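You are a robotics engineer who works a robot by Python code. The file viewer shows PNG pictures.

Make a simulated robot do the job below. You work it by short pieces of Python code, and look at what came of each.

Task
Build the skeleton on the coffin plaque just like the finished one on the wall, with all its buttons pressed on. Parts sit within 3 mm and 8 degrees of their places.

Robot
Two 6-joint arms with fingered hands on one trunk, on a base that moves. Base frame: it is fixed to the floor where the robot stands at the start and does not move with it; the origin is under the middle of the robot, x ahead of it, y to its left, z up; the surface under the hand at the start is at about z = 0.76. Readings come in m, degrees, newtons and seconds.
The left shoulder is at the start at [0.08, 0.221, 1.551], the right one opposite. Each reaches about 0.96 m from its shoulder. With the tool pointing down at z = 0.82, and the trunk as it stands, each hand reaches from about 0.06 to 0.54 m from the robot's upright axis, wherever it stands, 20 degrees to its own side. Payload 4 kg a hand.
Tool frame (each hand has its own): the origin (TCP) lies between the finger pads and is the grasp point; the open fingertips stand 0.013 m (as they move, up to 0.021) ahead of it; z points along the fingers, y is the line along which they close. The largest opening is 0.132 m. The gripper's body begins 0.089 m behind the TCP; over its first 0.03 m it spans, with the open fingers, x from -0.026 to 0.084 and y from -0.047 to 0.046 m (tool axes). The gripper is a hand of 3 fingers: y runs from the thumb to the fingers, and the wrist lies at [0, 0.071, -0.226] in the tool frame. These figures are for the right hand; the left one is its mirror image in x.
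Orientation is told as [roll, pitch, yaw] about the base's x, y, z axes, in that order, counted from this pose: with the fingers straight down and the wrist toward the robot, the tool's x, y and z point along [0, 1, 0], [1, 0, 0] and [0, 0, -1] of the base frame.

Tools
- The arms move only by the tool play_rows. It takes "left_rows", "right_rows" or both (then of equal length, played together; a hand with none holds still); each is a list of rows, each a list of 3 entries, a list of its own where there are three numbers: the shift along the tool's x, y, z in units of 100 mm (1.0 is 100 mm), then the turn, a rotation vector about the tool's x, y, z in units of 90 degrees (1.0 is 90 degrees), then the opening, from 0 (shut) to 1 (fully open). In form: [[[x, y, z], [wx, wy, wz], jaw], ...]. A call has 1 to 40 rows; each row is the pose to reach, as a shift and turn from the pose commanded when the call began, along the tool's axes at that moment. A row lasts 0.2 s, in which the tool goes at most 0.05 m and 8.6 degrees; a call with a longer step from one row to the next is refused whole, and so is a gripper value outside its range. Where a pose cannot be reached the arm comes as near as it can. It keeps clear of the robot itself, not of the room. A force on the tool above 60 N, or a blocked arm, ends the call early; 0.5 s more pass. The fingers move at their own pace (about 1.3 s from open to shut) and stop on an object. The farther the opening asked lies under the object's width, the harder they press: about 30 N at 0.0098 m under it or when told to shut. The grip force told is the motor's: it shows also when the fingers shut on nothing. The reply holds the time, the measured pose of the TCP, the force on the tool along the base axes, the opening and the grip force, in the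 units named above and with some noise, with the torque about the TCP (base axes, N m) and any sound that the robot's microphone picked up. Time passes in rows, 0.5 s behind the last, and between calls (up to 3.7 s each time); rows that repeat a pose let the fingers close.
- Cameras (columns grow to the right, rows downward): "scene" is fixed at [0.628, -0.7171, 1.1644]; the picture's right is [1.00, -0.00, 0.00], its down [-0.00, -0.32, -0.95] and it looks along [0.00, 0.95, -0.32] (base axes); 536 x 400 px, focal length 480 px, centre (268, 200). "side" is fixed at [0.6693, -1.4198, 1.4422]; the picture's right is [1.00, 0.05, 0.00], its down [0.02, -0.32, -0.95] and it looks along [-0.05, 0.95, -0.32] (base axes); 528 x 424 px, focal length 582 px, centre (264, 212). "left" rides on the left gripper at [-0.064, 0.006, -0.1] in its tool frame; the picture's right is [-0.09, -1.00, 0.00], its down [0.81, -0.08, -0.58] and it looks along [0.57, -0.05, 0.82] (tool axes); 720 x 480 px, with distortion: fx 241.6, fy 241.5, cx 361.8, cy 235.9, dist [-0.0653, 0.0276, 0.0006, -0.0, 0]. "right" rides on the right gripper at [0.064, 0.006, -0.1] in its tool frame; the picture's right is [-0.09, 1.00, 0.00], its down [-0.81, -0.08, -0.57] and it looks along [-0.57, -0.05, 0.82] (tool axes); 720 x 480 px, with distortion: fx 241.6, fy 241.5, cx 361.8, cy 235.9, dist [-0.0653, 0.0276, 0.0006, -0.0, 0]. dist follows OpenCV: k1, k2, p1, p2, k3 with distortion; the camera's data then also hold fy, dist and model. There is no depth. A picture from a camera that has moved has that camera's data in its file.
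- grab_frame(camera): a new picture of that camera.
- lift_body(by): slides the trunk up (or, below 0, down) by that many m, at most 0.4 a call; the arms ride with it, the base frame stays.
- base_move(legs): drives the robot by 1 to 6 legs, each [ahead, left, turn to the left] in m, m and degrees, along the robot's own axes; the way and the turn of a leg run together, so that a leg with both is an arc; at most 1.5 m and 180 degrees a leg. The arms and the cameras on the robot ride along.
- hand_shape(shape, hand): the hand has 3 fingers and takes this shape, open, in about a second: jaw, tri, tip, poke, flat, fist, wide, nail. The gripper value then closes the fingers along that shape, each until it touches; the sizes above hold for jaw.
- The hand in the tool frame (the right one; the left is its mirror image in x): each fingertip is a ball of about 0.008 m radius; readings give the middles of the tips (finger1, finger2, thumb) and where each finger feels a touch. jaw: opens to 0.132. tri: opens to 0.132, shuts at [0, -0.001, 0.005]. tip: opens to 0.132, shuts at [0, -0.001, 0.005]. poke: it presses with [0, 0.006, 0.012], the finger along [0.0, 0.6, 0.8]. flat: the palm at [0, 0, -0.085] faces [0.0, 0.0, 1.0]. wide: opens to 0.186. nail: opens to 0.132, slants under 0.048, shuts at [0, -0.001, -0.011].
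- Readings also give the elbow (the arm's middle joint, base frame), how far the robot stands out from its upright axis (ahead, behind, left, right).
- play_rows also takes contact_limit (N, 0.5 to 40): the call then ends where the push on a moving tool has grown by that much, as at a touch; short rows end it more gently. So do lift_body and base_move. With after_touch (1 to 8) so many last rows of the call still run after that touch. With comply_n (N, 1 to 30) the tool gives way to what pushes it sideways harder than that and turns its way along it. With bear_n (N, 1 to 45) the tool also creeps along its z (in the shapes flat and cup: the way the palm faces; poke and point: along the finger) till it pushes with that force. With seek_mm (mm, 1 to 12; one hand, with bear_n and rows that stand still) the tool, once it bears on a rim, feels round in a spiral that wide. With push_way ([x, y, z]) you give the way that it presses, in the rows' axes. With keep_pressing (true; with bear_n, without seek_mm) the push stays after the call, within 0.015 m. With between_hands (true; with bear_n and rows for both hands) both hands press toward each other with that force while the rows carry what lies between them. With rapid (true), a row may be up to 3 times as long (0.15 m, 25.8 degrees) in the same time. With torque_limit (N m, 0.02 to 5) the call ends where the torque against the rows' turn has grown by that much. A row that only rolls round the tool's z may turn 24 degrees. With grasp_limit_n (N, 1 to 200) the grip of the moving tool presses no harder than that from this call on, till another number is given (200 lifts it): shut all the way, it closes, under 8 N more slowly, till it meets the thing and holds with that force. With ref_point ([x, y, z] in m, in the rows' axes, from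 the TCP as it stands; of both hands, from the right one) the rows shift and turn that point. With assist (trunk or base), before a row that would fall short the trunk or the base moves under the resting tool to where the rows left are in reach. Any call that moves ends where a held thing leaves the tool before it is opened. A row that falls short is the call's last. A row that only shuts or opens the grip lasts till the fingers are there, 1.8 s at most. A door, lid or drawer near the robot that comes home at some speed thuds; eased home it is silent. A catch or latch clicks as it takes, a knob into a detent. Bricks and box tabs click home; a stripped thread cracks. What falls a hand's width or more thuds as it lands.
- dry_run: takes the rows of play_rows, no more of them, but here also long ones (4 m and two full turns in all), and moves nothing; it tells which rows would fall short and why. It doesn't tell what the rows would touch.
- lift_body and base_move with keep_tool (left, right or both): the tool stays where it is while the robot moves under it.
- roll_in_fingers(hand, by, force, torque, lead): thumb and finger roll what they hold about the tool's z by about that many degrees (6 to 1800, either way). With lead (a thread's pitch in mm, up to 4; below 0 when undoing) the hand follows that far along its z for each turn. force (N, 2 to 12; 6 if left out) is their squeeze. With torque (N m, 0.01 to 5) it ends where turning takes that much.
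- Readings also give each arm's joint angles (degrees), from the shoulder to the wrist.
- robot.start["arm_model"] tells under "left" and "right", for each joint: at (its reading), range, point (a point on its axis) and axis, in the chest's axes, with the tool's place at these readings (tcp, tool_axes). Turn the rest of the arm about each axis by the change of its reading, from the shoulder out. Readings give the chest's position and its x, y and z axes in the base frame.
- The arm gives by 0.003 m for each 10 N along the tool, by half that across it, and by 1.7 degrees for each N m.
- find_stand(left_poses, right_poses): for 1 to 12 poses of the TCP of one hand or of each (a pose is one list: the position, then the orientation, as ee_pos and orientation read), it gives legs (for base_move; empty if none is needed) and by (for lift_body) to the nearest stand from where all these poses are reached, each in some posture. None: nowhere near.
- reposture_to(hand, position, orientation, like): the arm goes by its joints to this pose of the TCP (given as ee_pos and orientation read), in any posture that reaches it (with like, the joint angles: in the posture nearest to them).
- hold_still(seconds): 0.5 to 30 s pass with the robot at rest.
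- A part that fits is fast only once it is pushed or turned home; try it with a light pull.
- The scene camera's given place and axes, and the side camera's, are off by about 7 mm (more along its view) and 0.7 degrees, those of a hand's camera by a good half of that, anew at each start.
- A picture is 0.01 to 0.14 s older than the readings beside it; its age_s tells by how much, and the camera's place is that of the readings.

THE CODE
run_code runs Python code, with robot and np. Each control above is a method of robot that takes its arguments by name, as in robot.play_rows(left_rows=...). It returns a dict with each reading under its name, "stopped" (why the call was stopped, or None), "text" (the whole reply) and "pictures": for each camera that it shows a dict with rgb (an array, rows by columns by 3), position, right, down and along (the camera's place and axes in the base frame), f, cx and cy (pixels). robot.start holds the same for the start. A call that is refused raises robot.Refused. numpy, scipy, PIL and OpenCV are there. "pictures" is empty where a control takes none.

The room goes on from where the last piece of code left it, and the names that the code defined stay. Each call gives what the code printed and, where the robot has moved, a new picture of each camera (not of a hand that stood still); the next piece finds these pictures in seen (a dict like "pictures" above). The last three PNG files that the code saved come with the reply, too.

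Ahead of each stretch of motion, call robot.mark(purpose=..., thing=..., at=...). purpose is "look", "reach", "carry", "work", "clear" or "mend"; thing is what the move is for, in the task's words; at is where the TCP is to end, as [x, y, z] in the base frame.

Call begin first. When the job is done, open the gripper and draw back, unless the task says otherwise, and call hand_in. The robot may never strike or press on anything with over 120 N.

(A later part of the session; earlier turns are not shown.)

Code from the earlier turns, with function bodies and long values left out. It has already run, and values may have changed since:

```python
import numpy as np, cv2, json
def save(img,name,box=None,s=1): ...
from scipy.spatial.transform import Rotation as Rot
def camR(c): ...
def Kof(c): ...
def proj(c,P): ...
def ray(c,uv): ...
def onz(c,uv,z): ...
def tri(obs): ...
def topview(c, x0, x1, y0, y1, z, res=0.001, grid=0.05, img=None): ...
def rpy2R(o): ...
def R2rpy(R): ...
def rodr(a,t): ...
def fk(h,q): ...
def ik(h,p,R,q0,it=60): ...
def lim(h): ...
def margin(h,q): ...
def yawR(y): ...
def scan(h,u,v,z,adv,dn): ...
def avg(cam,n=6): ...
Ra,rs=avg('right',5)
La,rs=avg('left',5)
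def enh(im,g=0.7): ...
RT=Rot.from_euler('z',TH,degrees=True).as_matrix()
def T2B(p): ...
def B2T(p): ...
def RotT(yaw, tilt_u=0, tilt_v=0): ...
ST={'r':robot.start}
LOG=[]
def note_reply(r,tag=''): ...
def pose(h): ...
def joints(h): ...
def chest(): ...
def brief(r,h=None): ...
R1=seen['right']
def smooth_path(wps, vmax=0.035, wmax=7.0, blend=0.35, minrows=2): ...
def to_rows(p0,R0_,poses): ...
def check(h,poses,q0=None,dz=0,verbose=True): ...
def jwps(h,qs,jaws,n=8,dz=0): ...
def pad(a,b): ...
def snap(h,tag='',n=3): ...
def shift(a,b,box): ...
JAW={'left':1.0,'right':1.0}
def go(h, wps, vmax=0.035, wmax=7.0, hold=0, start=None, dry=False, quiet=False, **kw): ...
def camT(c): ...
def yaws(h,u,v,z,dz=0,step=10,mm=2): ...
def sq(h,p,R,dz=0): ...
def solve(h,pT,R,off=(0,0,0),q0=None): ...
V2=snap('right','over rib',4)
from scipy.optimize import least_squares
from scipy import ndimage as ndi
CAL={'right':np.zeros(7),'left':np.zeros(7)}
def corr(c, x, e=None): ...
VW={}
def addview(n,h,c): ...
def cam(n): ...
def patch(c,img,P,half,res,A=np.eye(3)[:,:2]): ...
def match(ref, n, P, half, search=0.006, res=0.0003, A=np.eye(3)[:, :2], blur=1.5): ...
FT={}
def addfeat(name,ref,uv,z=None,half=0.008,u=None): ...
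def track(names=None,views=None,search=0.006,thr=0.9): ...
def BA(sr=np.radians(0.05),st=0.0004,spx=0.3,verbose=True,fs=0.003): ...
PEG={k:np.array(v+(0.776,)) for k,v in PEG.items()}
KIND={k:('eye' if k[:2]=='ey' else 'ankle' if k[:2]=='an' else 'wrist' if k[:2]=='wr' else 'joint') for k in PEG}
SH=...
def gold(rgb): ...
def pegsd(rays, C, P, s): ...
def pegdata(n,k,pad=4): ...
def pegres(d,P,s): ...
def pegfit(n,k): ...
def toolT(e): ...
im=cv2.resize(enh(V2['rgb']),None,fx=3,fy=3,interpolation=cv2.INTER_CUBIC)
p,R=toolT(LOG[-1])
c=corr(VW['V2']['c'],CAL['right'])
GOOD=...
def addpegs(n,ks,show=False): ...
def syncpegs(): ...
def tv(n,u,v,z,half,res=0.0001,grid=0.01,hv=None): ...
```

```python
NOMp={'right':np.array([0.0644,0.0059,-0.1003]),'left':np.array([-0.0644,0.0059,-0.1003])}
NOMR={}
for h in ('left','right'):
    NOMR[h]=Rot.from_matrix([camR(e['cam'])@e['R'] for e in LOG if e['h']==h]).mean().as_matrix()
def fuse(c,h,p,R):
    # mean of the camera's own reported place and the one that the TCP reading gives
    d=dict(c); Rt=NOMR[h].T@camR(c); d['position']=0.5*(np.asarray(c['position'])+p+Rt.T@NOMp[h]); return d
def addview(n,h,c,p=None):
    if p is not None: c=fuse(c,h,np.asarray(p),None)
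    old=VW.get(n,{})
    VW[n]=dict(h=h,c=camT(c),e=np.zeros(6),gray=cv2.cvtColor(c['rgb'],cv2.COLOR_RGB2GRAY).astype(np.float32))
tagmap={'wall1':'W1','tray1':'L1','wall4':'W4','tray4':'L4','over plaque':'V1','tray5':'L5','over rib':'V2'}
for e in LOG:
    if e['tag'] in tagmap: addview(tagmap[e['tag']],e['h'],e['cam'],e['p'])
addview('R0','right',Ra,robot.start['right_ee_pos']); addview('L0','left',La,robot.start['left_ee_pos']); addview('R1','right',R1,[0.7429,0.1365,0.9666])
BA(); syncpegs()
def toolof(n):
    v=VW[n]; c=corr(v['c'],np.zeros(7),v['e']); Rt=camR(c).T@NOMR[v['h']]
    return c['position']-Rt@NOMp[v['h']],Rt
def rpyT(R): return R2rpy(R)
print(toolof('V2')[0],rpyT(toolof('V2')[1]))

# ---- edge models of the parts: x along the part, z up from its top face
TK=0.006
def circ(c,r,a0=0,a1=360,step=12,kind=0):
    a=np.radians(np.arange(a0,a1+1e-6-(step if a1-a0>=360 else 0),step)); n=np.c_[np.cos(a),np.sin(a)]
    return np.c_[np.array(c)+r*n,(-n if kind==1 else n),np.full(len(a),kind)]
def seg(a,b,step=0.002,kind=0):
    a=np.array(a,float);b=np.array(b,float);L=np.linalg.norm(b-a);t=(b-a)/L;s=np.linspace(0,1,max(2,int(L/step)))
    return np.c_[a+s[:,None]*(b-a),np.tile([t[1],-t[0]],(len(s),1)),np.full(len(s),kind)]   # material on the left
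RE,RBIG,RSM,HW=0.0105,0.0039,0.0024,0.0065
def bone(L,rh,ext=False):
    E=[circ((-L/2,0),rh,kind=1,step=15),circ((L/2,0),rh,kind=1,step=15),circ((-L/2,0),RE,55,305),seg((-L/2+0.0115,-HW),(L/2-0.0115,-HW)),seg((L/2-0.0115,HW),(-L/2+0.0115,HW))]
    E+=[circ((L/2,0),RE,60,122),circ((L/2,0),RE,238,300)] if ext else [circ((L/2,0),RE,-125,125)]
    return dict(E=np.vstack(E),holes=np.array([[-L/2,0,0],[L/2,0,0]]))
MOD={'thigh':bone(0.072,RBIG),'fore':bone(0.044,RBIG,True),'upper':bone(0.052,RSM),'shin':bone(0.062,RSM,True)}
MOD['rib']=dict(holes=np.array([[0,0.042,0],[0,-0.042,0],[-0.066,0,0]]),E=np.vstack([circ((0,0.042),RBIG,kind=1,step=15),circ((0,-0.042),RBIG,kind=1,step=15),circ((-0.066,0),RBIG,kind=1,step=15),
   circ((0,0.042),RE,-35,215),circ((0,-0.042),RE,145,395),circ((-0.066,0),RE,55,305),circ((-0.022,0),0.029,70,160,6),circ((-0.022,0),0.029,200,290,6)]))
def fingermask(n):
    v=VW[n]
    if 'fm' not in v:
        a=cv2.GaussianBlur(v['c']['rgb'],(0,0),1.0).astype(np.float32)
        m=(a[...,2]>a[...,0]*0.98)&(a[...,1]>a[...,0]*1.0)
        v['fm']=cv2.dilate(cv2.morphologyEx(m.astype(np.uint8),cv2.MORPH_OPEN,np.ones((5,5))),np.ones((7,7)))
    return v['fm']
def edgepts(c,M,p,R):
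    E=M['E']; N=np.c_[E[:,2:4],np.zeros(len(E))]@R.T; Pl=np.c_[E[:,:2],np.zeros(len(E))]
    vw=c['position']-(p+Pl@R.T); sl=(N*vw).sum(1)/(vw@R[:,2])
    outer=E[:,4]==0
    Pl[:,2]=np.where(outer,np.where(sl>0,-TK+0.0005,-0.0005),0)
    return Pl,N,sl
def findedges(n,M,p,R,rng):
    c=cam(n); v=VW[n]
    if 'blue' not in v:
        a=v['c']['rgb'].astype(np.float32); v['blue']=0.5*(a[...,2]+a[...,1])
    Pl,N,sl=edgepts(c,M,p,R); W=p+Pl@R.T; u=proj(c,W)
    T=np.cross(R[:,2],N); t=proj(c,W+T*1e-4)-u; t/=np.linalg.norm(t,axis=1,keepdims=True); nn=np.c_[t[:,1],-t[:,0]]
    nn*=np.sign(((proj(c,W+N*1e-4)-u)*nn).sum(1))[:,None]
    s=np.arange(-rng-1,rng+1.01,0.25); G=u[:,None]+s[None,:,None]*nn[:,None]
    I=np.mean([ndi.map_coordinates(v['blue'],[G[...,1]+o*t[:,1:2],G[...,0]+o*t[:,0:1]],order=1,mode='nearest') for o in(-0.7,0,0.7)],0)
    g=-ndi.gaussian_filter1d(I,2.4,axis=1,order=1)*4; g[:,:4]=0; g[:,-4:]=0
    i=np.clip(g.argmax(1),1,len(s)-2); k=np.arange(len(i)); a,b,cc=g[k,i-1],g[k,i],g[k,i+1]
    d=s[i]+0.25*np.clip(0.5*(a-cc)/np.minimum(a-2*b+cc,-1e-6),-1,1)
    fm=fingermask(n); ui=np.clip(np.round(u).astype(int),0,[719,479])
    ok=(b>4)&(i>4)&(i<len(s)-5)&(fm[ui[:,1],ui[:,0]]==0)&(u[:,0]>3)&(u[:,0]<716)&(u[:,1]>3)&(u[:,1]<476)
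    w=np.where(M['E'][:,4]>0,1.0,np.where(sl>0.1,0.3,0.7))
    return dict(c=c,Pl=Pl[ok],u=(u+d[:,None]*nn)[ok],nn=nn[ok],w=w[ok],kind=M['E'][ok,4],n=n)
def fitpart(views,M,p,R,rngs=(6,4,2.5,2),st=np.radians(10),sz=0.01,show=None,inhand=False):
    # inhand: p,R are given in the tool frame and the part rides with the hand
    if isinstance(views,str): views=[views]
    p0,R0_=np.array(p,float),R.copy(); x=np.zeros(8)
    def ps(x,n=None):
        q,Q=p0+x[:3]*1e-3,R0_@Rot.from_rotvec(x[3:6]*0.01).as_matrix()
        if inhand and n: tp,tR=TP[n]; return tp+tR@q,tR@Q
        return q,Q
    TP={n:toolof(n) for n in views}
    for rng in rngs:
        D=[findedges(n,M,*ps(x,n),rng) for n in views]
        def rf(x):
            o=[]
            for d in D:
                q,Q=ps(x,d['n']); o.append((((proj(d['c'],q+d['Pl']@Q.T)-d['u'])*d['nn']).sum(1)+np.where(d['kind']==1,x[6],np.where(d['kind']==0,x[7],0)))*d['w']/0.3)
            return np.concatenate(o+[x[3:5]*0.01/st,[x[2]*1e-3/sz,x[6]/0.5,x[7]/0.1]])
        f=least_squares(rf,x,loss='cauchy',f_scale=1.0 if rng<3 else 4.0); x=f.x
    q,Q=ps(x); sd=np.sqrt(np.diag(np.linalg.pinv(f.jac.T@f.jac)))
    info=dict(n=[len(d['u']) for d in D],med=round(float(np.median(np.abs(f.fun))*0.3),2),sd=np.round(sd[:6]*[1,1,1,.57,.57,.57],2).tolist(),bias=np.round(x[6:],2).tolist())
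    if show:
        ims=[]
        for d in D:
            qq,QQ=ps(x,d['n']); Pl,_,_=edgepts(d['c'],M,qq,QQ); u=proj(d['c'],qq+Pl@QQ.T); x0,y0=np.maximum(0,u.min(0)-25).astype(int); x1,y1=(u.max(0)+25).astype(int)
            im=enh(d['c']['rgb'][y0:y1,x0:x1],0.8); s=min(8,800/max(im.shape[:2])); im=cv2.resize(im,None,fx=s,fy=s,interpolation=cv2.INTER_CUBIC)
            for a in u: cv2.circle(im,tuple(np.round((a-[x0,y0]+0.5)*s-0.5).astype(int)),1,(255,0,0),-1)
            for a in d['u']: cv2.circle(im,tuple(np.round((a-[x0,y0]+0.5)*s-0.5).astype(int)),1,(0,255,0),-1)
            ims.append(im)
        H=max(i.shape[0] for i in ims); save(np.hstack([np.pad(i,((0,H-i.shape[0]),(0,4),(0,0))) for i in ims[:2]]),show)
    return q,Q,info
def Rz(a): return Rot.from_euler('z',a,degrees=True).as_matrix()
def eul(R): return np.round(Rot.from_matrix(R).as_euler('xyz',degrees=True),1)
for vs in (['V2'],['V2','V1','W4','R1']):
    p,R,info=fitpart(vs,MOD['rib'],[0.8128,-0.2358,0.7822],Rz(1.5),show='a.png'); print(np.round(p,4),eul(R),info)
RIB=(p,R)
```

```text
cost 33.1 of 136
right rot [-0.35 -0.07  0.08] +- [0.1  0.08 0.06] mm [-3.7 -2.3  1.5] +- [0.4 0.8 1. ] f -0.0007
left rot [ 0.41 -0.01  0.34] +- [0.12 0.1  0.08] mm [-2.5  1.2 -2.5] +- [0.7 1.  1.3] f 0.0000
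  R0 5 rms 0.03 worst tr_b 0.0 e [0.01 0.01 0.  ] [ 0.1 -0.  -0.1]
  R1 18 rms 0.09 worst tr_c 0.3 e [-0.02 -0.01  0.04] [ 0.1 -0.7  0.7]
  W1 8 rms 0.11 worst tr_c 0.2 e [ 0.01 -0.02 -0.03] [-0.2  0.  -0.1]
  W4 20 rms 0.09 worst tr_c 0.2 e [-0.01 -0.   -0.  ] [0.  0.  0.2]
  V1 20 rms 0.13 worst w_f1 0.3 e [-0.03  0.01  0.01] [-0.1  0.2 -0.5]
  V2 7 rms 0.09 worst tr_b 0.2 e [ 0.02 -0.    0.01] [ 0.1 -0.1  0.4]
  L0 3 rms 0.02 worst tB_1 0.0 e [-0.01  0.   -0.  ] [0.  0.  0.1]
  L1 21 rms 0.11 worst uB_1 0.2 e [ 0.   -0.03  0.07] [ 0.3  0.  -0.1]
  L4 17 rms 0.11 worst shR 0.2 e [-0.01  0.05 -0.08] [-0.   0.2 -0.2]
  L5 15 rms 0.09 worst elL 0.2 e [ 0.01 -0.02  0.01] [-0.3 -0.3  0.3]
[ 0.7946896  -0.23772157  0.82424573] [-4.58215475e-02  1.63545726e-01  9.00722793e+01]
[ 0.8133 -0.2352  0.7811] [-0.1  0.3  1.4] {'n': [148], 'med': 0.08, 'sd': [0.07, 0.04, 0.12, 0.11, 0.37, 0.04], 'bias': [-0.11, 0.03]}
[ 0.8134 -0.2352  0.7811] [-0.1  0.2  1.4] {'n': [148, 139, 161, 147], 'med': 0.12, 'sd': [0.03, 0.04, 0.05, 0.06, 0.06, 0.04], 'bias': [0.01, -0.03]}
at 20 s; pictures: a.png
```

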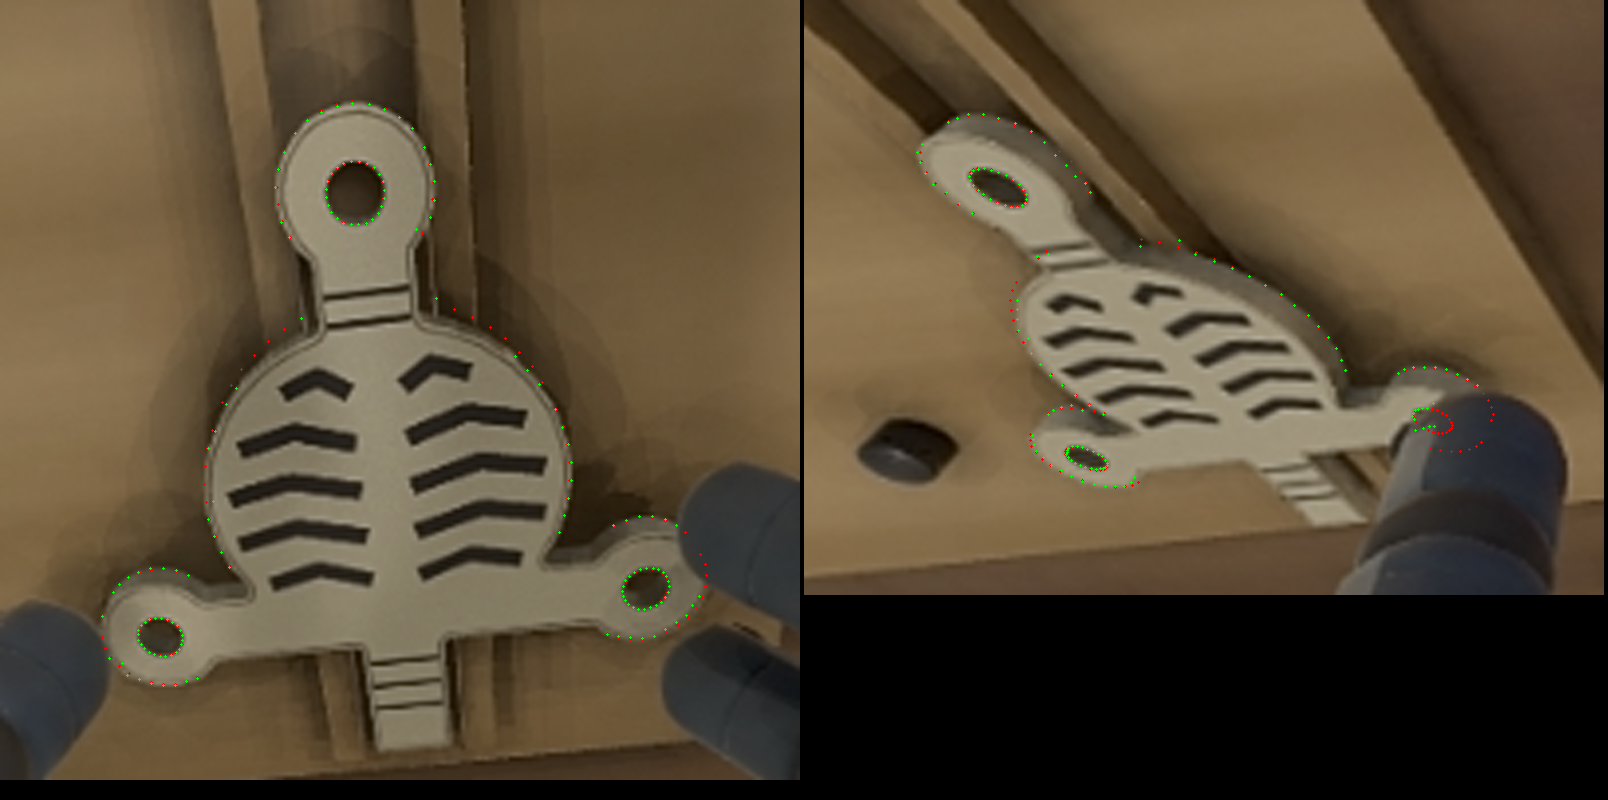

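```python
EST={}
def poseT(h): p,R=pose(h); return B2T(p),RT.T@R
def YT(yaw,tu=0,tv_=0): return RT.T@RotT(yaw,tu,tv_)
def goT(h,wps,**kw):
    p0,R0_=EST.get(h) or poseT(h)
    r=go(h,[(T2B(p),RT@R,j) for p,R,j in wps],start=(T2B(p0),RT@R0_),**kw)
    if not kw.get('dry'):
        p,R=poseT(h)
        if r['stopped'] or kw.get('bear_n'): EST[h]=(p,R)
        else:
            d=np.linalg.norm(np.asarray(wps[-1][0])-p0); a=0.25 if d<0.06 else 0.7
            EST[h]=(np.asarray(wps[-1][0])*(1-a)+a*p,Rot.from_matrix([wps[-1][1],R]).mean([1-a,a]).as_matrix())
    return r
def mark(purpose,thing,pT): robot.mark(purpose=purpose,thing=thing,at=np.round(T2B(pT),4).tolist())
def look(h,n,k=4):
    c=snap(h,n,k); addview(n,h,c,ST['r'][h+'_ee_pos']); VW[n]['tips']=np.array(ST['r'][h+'_fingertips']); return c
def extra(r,h):
    print([l for l in r['text'].split('\n') if not any(l.startswith(k) for k in ('t:','left_' if h=='right' else 'right_','trunk','robot x','stands','chest',h+'_ee',h+'_ori',h+'_joint',h+'_elbow',h+'_shape',h+'_contact',h+'_opening',h+'_grasp'))])
EST['right']=toolof('V2')
g=np.array([0.7858,-0.2360,0.7823])
mark('reach','ribcage',g)
r=goT('right',[(g+[0,0,0.018],YT(99.5),0.495),(g,YT(99.5),0.495)],vmax=0.008,wmax=3,contact_limit=4); extra(r,'right')
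look('right','V3')
p,R,info=fitpart('V3',MOD['rib'],*RIB,show='a.png'); print(np.round(p,4),eul(R),info)
```

```text
right rows 8 unreached 0 margin 15.4 max joint step 2 end q [ -3  24  72 -40 -91 -99]
right T [ 0.7852 -0.2347  0.7844] rpyT [ 0.  -0.4 99. ] F [0.4, -1.0, -0.3] op 0.0651 grip 0.0 q [  -2   24   74  -39  -92 -100]
t 22.2 stopped: None
['right_ft_torque: [0.0, 0.05, 0.01]', 'right_fingertips: [[0.0112, 0.0403, 0.0013], [-0.0122, 0.0405, 0.0015], [-0.0006, -0.042, 0.0002]]', "right joints allow a turn about the tool's z of: [50.0, -70.0]"]
[ 0.8141 -0.2326  0.7814] [3.6 4.5 3.8] {'n': [84], 'med': 0.25, 'sd': [0.16, 0.06, 0.2, 0.15, 0.54, 0.12], 'bias': [-0.38, 0.6]}
at 22 s; pictures: scene, right, side, a.png
```

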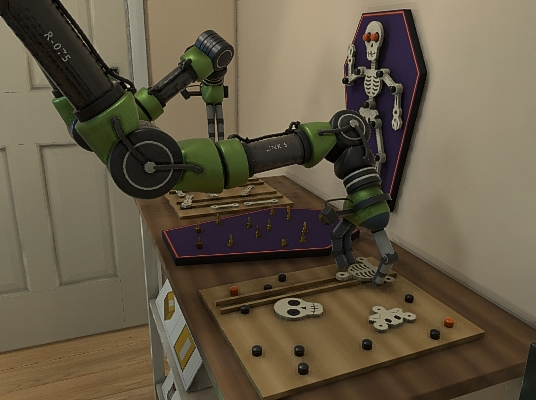

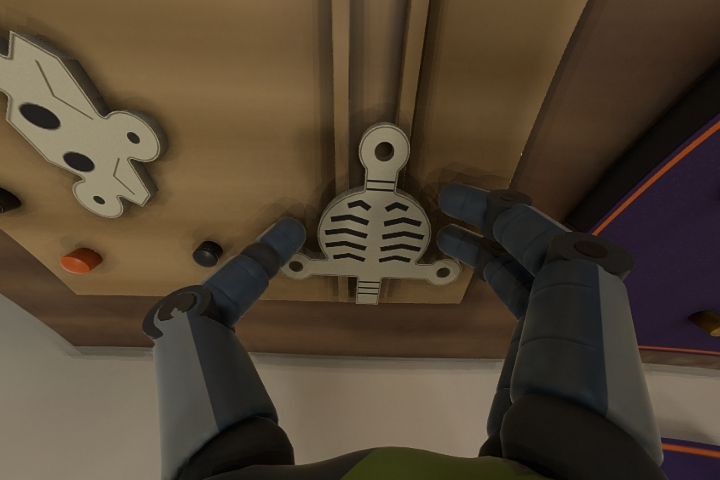

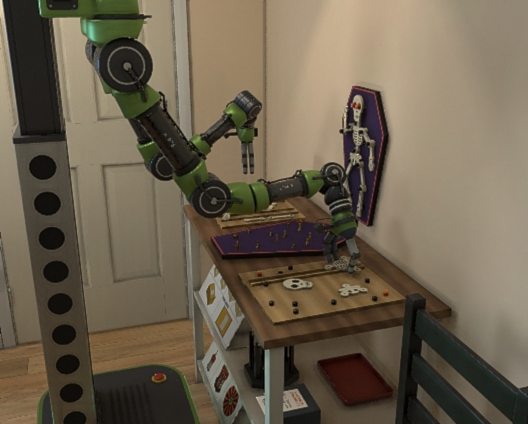

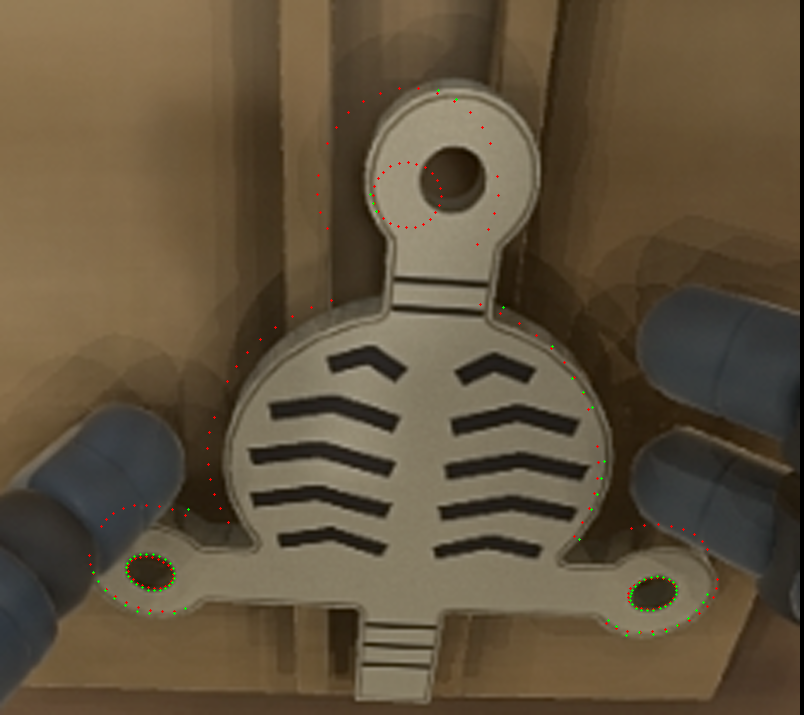

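```python
stat=[k for k,f in FT.items() if not f.get('peg')]
track(names=stat,views=['V3'],search=0.008)
for k in stat:
    if 'V3' in FT[k]['obs']: print(k,np.round(FT[k]['obs']['V3']-proj(cam('V3'),FT[k]['P']),1))
p,R,info=fitpart('V3',MOD['rib'],*RIB,rngs=(14,10,6,4,2.5,2),show='a.png'); print(np.round(p,4),eul(R),info)
print(toolof('V3')[0],rpyT(toolof('V3')[1]),VW['V3']['c']['age_s'])
```

```text
rib_l [8.4 1.2]
rib_r [8.3 2.3]
rib_w [11.4  1.9]
rib_c [8.2 1.7]
pel_a [-0.8  0.3]
tr_b [0.2 0.8]
tr_c [1.5 0.6]
[ 0.8135 -0.2314  0.782 ] [-0.   0.6 -0. ] {'n': [136], 'med': 0.13, 'sd': [0.09, 0.04, 0.09, 0.07, 0.22, 0.05], 'bias': [-0.16, -0.04]}
[ 0.78478761 -0.2342177   0.7843746 ] [ 0.10828596 -0.31046469 99.0987122 ] 0.033
at 22 s; pictures: a.png
```

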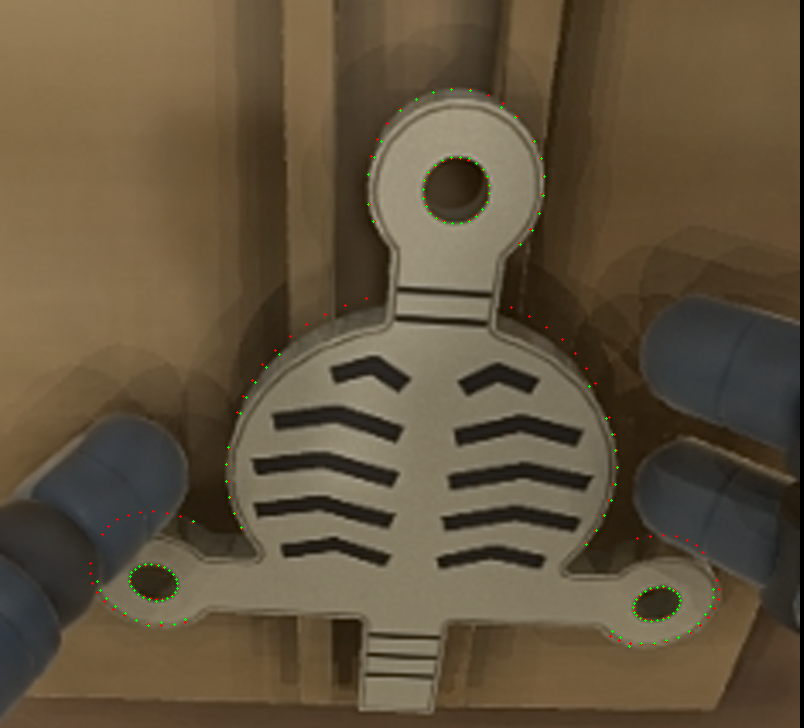

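```python
for k in ('rib_l','rib_r','rib_w','rib_c'): FT[k]['obs'].pop('V3',None); FT[k]['dead']=True
c=VW['V3']['c']; im=cv2.resize(enh(c['rgb'],0.6),None,fx=5,fy=5,interpolation=cv2.INTER_CUBIC)
tp,tR_=toolof('V3'); cc=cam('V3')
for t in VW['V3']['tips']:
    Pw=tp+tR_@t; u=proj(cc,Pw); print(np.round(Pw,4)); cv2.circle(im,tuple(np.round(u*5+2).astype(int)),int(5*241*0.008/np.linalg.norm(Pw-cc['position'])),(255,0,0),1)
save(im,'a.png',(1100,800,2650,1600))
Sx,_=avg('scene',8); save(enh(Sx['rgb']),'b.png',(320,220,410,295),12)
Dx,_=avg('side',8); save(enh(Dx['rgb']),'c.png',(312,225,378,280),14)
```

```text
[ 0.7674 -0.1962  0.7833]
[ 0.7904 -0.1923  0.7831]
[ 0.792  -0.2756  0.7839]
at 22 s; pictures: a.png, b.png, c.png
```

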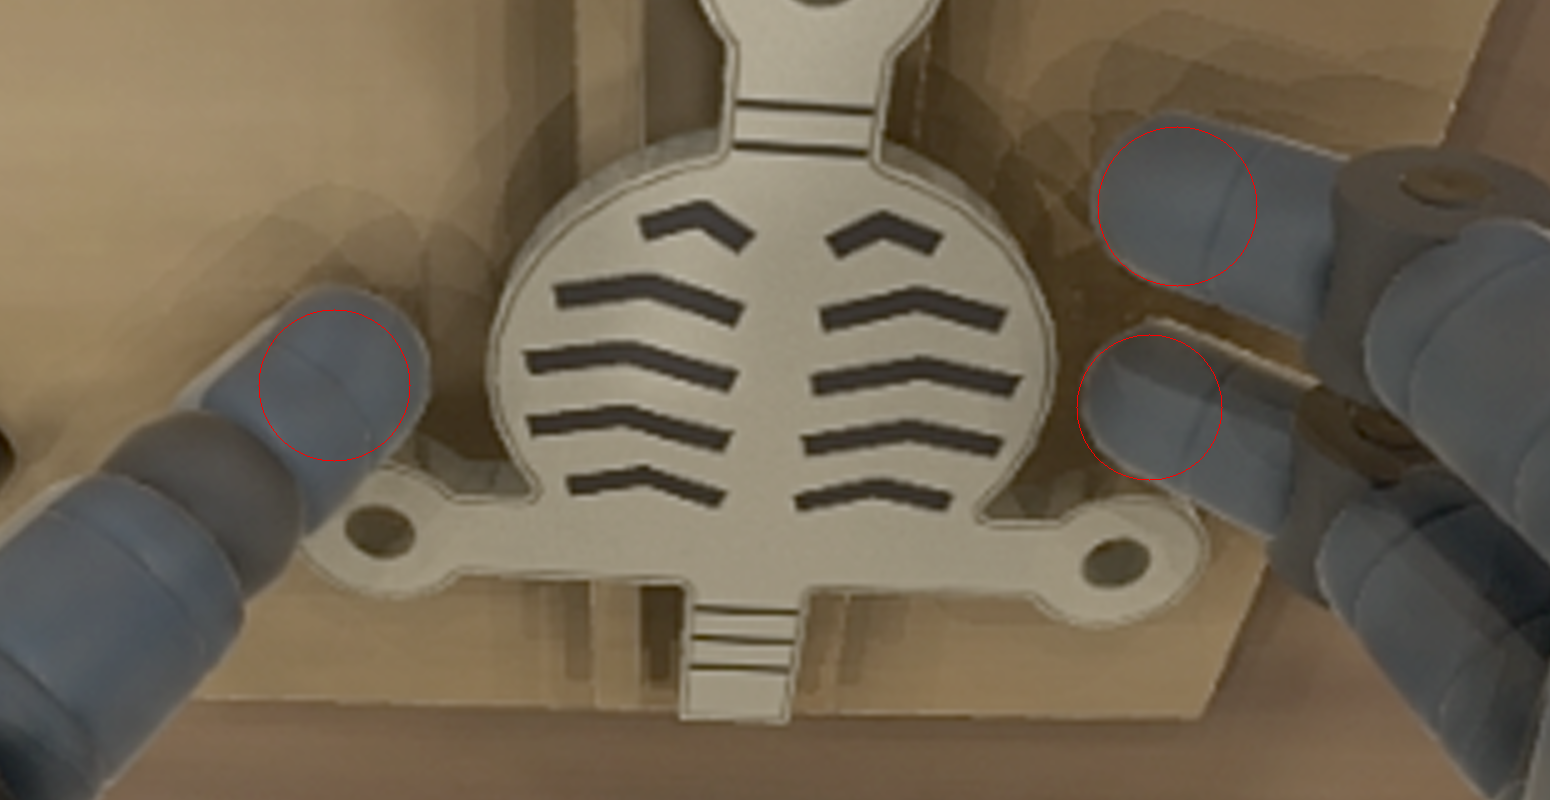

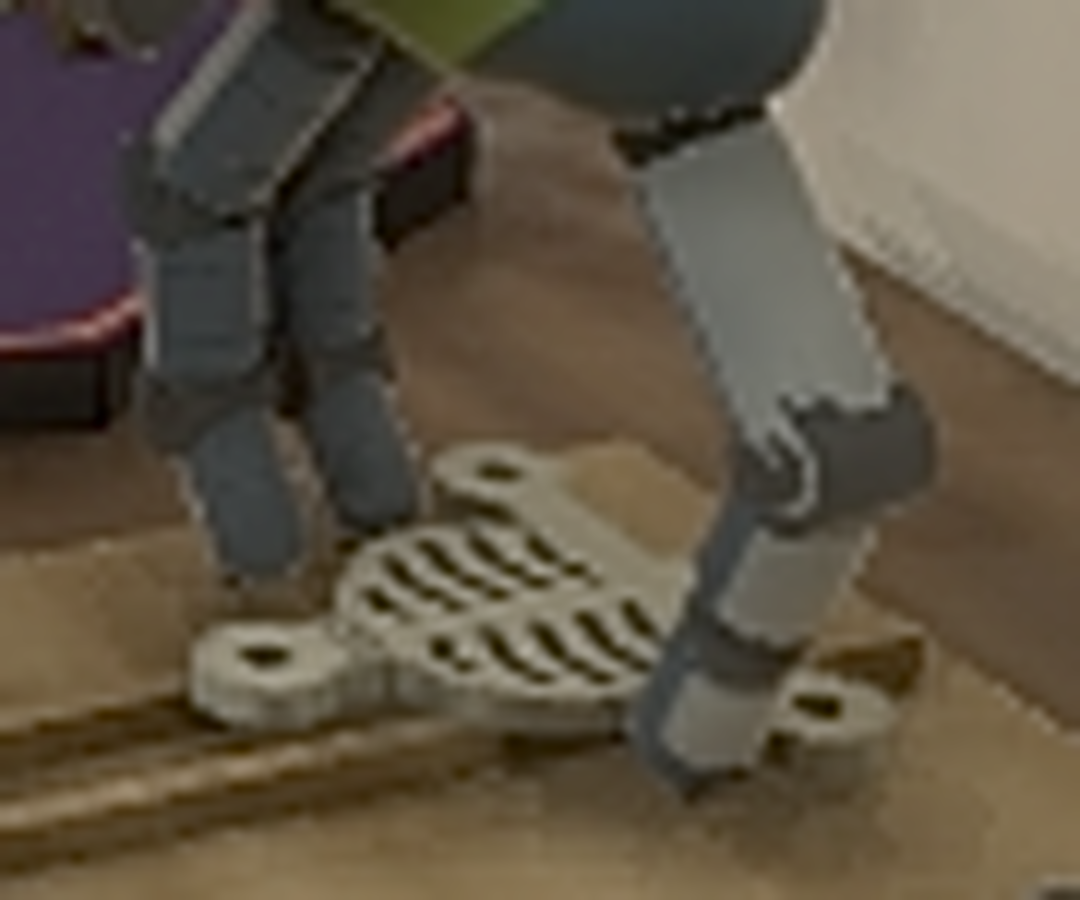

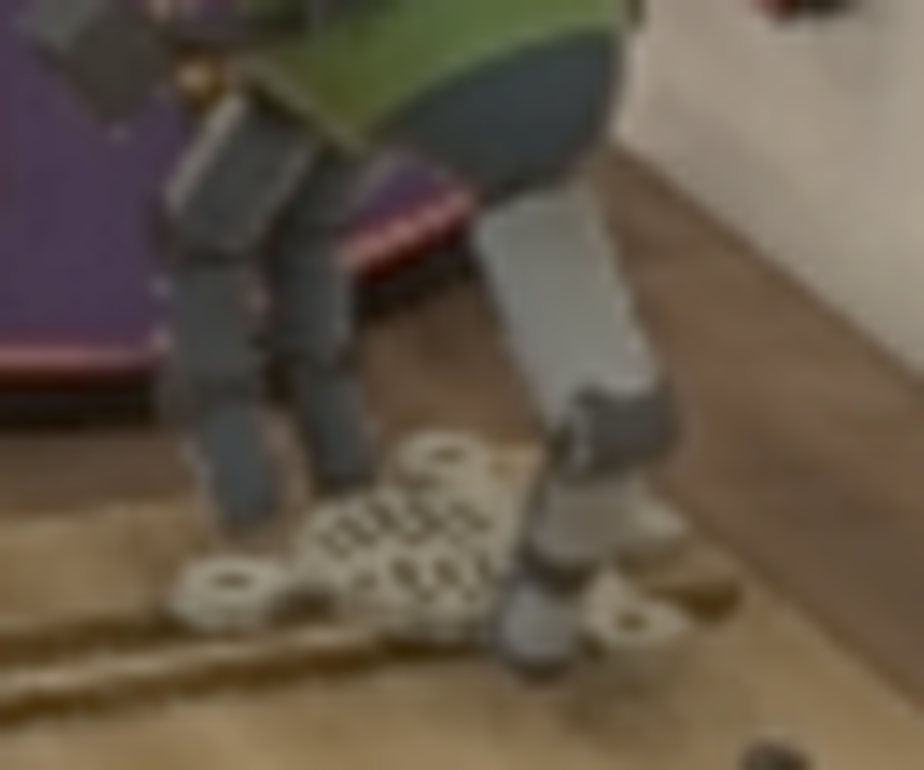

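```python
RIB=(p,R)
EST['right']=toolof('V3')
g=np.array([0.7858,-0.2325,0.772])
r=goT('right',[(g+[0,0,0.008],YT(99),None),(g,YT(99),None)],vmax=0.002,contact_limit=2.5); extra(r,'right')
look('right','V4')
p,R,info=fitpart('V4',MOD['rib'],*RIB,rngs=(10,6,4,2.5,2),show='a.png'); print(np.round(p,4),eul(R),info); print(toolof('V4')[0])
```

```text
right rows 9 unreached 0 margin 23.6 max joint step 1 end q [ -3  25  70 -40 -90 -97]
right T [ 0.7867 -0.2327  0.7789] rpyT [-0.1  0.3 99.1] F [-0.3, -0.6, 0.1] op 0.0651 grip 0.0 q [ -3  24  72 -40 -91 -99]
t 24.0 stopped: stopped in row 6 (right hand): the force on the tool changed by as much as was asked; the commanded pose now lies on the row's line, as far along as the tool got
['right_ft_torque: [0.04, -0.01, 0.01]', 'right_fingertips: [[0.0118, 0.0411, 0.0009], [-0.0122, 0.0405, 0.0015], [-0.0006, -0.042, 0.0002]]', 'right_touch: [[0.0125, 0.0407, 0.0095], -, -]', "right joints allow a turn about the tool's z of: [50.0, -70.0]", "stopped in row 6 (right hand): the force on the tool changed by as much as was asked; the commanded pose now lies on the row's line, as far along as the tool got"]
[ 0.8133 -0.232   0.7814] [ 0.   0.6 -0.2] {'n': [129], 'med': 0.09, 'sd': [0.08, 0.04, 0.08, 0.06, 0.19, 0.04], 'bias': [-0.18, -0.02]}
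[ 0.78639929 -0.23345769  0.77864771]
at 24 s; pictures: scene, right, side, a.png
```

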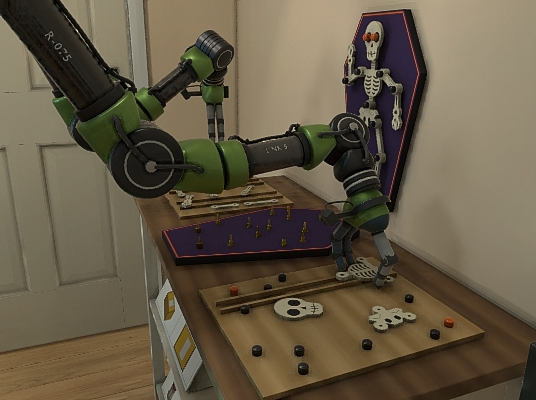

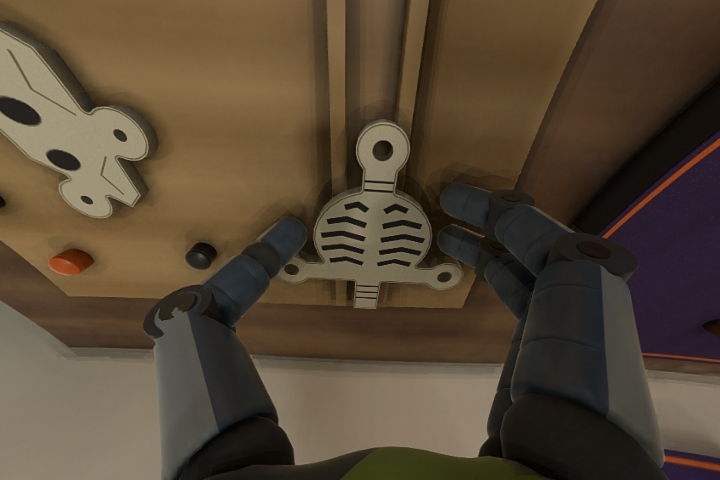

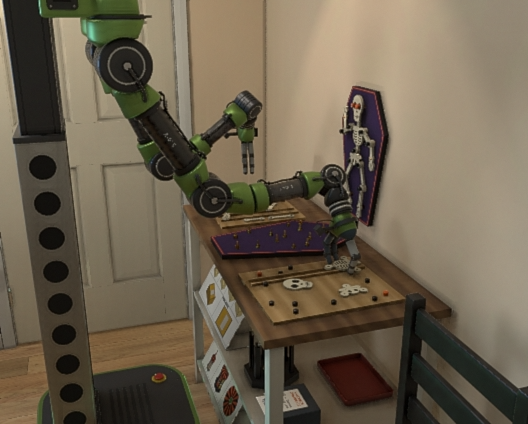

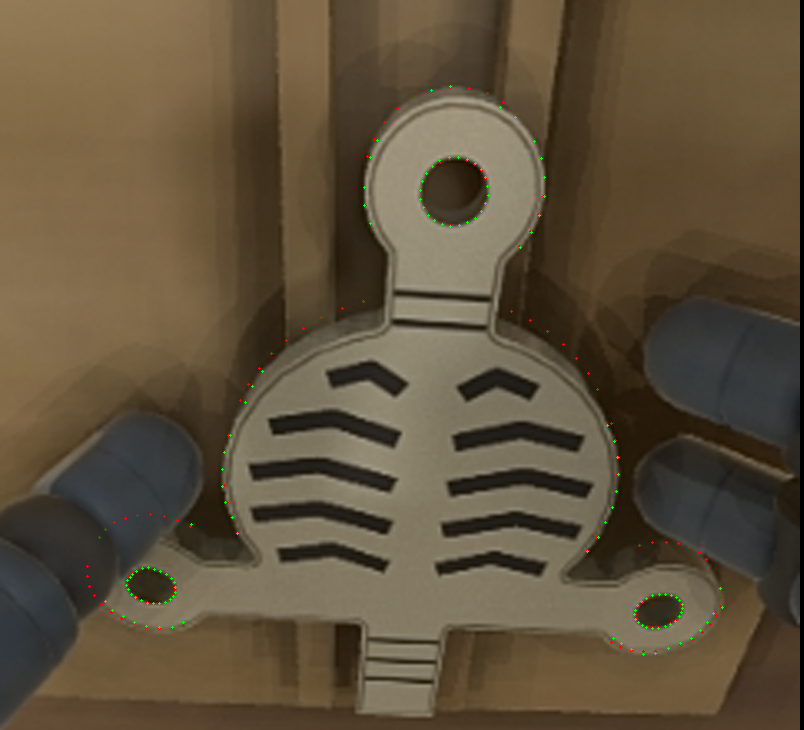

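```python
RIB=(p,R)
def grip(h,jaw,n=1,**kw):
    r=note_reply(robot.play_rows(**{h+'_rows':[[[0,0,0],[0,0,0],jaw]]*n},**kw)); JAW[h]=jaw; brief(r,h); extra(r,h); return r
r=grip('right',0.0,1,grasp_limit_n=10)
look('right','V5')
p,R,info=fitpart('V5',MOD['rib'],*RIB,rngs=(10,6,4,2.5,2),show='a.png'); print(np.round(p,4),eul(R),info); print(toolof('V5')[0])
```

```text
right T [ 0.7865 -0.2327  0.7792] rpyT [-0.1  0.4 99. ] F [-0.4, 0.4, 0.6] op 0.0502 grip 5.2 q [ -3  24  72 -40 -91 -98]
t 25.2 stopped: None
['right_mean force: [0.2, 0.14, 0.28]', 'right_ft_torque: [-0.02, -0.06, -0.03]', 'right_fingertips: [[0.0118, 0.0273, -0.0099], [-0.0125, 0.0348, -0.0056], [-0.0003, -0.036, -0.0073]]', 'right_touch: [[0.0076, 0.021, -0.0091], -, [-0.0008, -0.0331, -0.0015]]', "right joints allow a turn about the tool's z of: [50.0, -70.0]"]
[ 0.8137 -0.2345  0.7787] [4.1 5.5 0.4] {'n': [64], 'med': 0.21, 'sd': [0.2, 0.14, 0.29, 0.3, 0.33, 0.12], 'bias': [-0.35, -0.0]}
[ 0.7861638  -0.23336676  0.77893129]
at 25 s; pictures: scene, right, side, a.png
```

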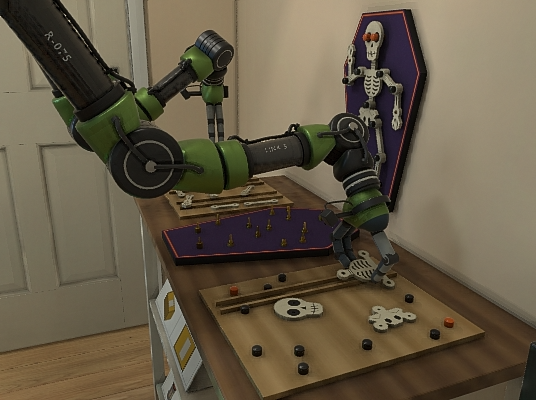

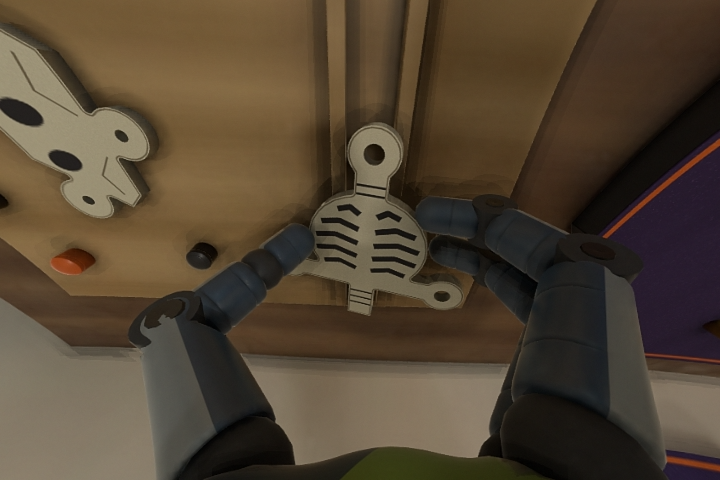

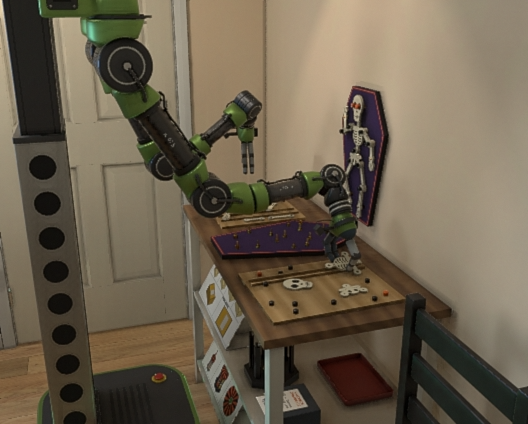

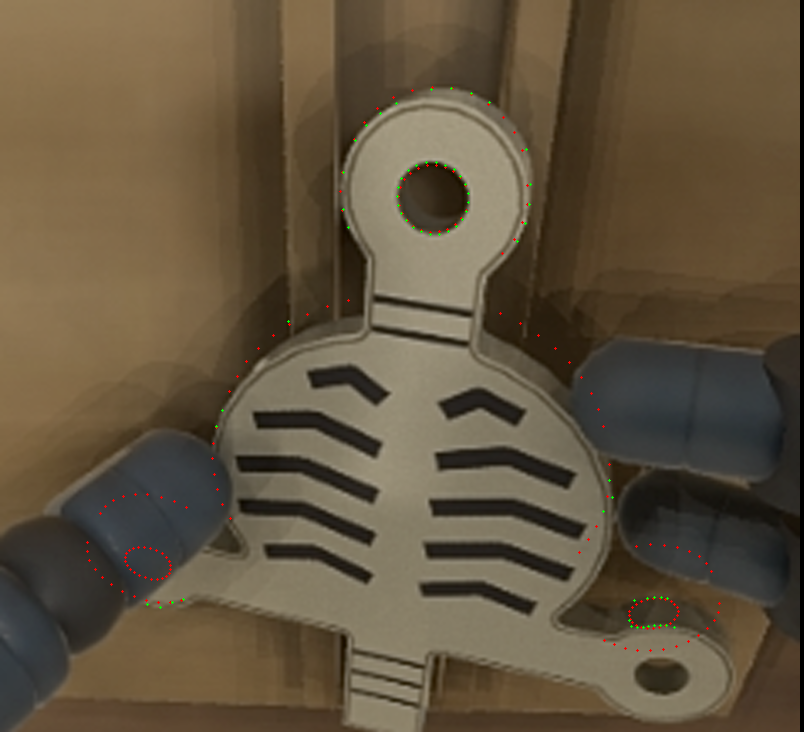

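```python
EST['right']=toolof('V5'); p0=EST['right'][0]
mark('mend','ribcage',p0+[0,0,0.014])
r=grip('right',0.50,1)
r=goT('right',[(p0+[0,0,0.014],YT(99),None)],vmax=0.008)
r=note_reply(robot.hand_shape(shape='jaw',hand='right')); JAW['right']=1.0; brief(r,'right'); extra(r,'right')
look('right','V6')
p,R,info=fitpart('V6',MOD['rib'],*RIB,rngs=(14,10,6,4,2.5,2),show='a.png'); print(np.round(p,4),eul(R),info); print(toolof('V6')[0])
```

```text
right T [ 0.7874 -0.2321  0.779 ] rpyT [-0.1  0.4 99. ] F [0.6, 0.1, 1.8] op 0.0665 grip 0.1 q [ -3  24  72 -40 -91 -98]
t 26.5 stopped: None
['right_mean force: [-0.27, -0.02, 1.63]', 'right_ft_torque: [0.0, 0.0, -0.02]', 'right_fingertips: [[0.0121, 0.0416, 0.001], [-0.0118, 0.0405, 0.0008], [0.0003, -0.0418, 0.0007]]', 'right_touch: [-, [-0.0106, 0.0411, 0.0095], [0.0011, -0.0463, 0.0106]]', "right joints allow a turn about the tool's z of: [50.0, -70.0]"]
right rows 4 unreached 0 margin 22.6 max joint step 1 end q [  -3   25   73  -40  -92 -100]
right T [ 0.7869 -0.2333  0.7944] rpyT [ 0.1 -0.4 99.5] F [-0.1, -0.6, 0.3] op 0.0662 grip 0.1 q [  -2   24   75  -39  -92 -101]
t 27.7 stopped: None
right T [ 0.787  -0.2333  0.7944] rpyT [ 0.1 -0.4 99.5] F [-0.4, 0.5, -0.3] op 0.1317 grip 0.0 q [  -2   24   75  -39  -92 -101]
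t 28.6 stopped: None
['right_ft_torque: [0.01, 0.03, 0.02]', 'right_fingertips: [[0.0115, 0.0739, 0.0049], [-0.0118, 0.073, 0.0047], [0.0007, -0.0755, 0.0043]]']
[ 0.8142 -0.2339  0.782 ] [ 0.1  0.8 -0.6] {'n': [148], 'med': 0.13, 'sd': [0.09, 0.04, 0.1, 0.08, 0.25, 0.05], 'bias': [-0.15, -0.06]}
[ 0.78759946 -0.23380514  0.7941853 ]
at 29 s; pictures: scene, right, side, a.png
```

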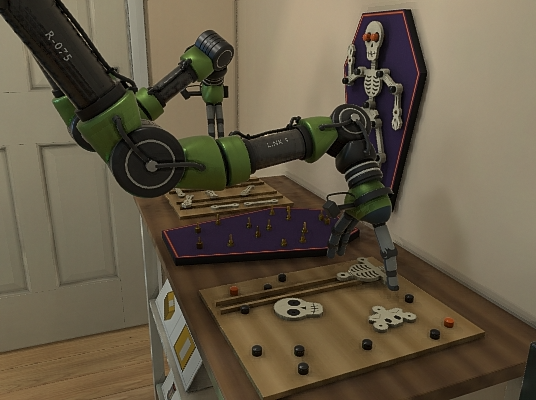

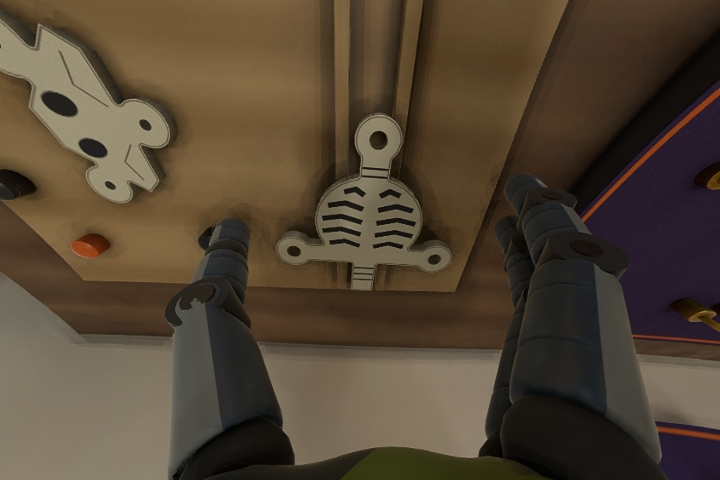

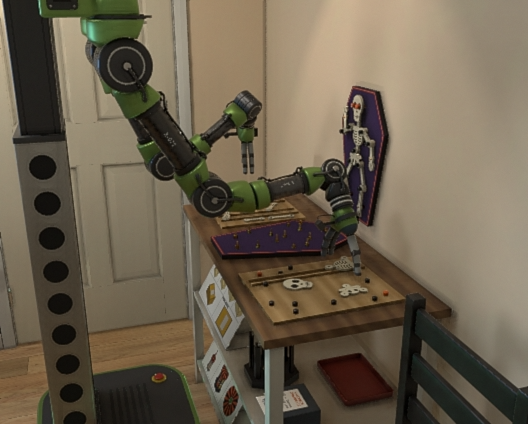

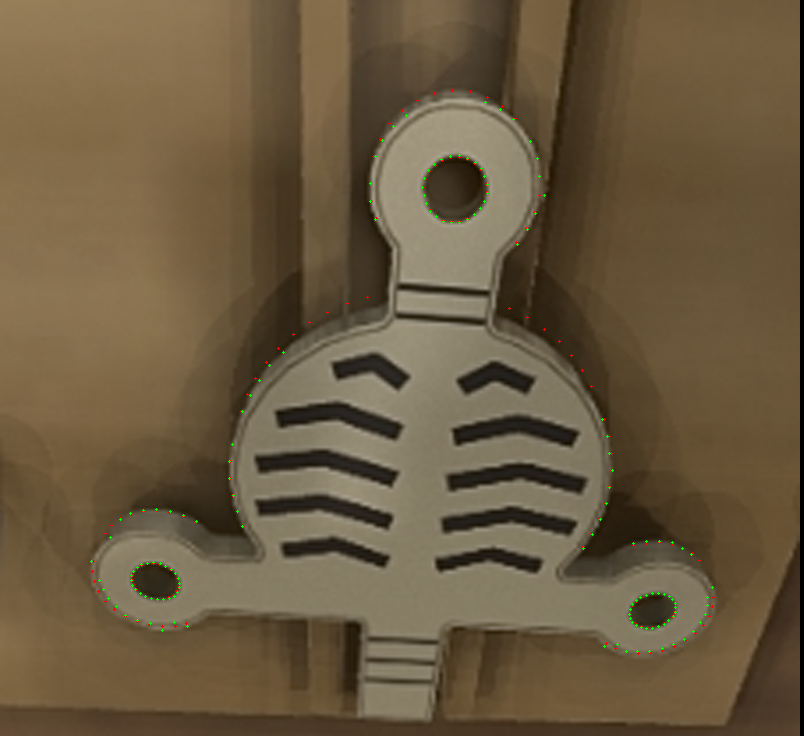

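```python
RIB=(p,R); EST['right']=toolof('V6')
g=np.array([0.7862,-0.2345,0.7840])
mark('reach','ribcage',g)
r=goT('right',[(np.r_[g[:2],0.7942],YT(98),0.51)],hold=3); extra(r,'right')
r=goT('right',[(g,YT(98),None)],vmax=0.004,contact_limit=3); extra(r,'right')
r=grip('right',0.0,1,grasp_limit_n=12)
look('right','V7')
p,R,info=fitpart('V7',MOD['rib'],*RIB,rngs=(10,6,4,2.5,2),show='a.png'); print(np.round(p,4),eul(R),info); print(toolof('V7')[0])
```

```text
right rows 5 unreached 0 margin 21.9 max joint step 1 end q [ -3  25  73 -40 -93 -99]
right T [ 0.7857 -0.2336  0.7932] rpyT [-0.1 -0.1 97.9] F [0.3, 0.0, 0.2] op 0.067 grip 0.0 q [ -3  24  75 -40 -93 -99]
t 30.2 stopped: None
['right_mean force: [0.03, 0.01, 0.17]', 'right_ft_torque: [-0.02, -0.02, 0.01]', 'right_fingertips: [[0.012, 0.0409, 0.005], [-0.012, 0.0414, 0.0052], [-0.0001, -0.0412, 0.0049]]', "right joints allow a turn about the tool's z of: [40.0, -70.0]"]
right rows 5 unreached 0 margin 22.0 max joint step 2 end q [ -3  25  72 -40 -92 -98]
right T [ 0.7843 -0.233   0.7836] rpyT [-0.1 -0.2 97.9] F [0.2, -1.6, 0.0] op 0.0671 grip 0.1 q [ -3  24  73 -40 -92 -98]
t 31.5 stopped: None
['right_ft_torque: [-0.02, 0.02, 0.03]', 'right_fingertips: [[0.012, 0.0409, 0.005], [-0.0123, 0.0415, 0.0048], [0.0003, -0.0425, 0.0044]]', "right joints allow a turn about the tool's z of: [40.0, -70.0]"]
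right T [ 0.7843 -0.2325  0.7833] rpyT [-0.  -0.2 97.9] F [-0.4, 0.5, 0.4] op 0.0499 grip 0.2 q [ -3  24  73 -40 -92 -98]
t 32.9 stopped: None
['right_mean force: [-0.31, 0.19, 0.26]', 'right_ft_torque: [-0.04, -0.01, -0.02]', 'right_fingertips: [[0.0121, 0.0262, 0.0056], [-0.012, 0.0358, 0.0048], [0.0, -0.0373, 0.0039]]', 'right_touch: [[0.012, 0.0241, 0.0132], -, -]', "right joints allow a turn about the tool's z of: [40.0, -70.0]"]
[ 0.8167 -0.2323  0.7811] [-0.   0.5 -0.1] {'n': [130], 'med': 0.1, 'sd': [0.1, 0.04, 0.1, 0.07, 0.2, 0.05], 'bias': [-0.17, 0.02]}
[ 0.78395251 -0.2334771   0.78282584]
at 33 s; pictures: scene, right, side, a.png
```

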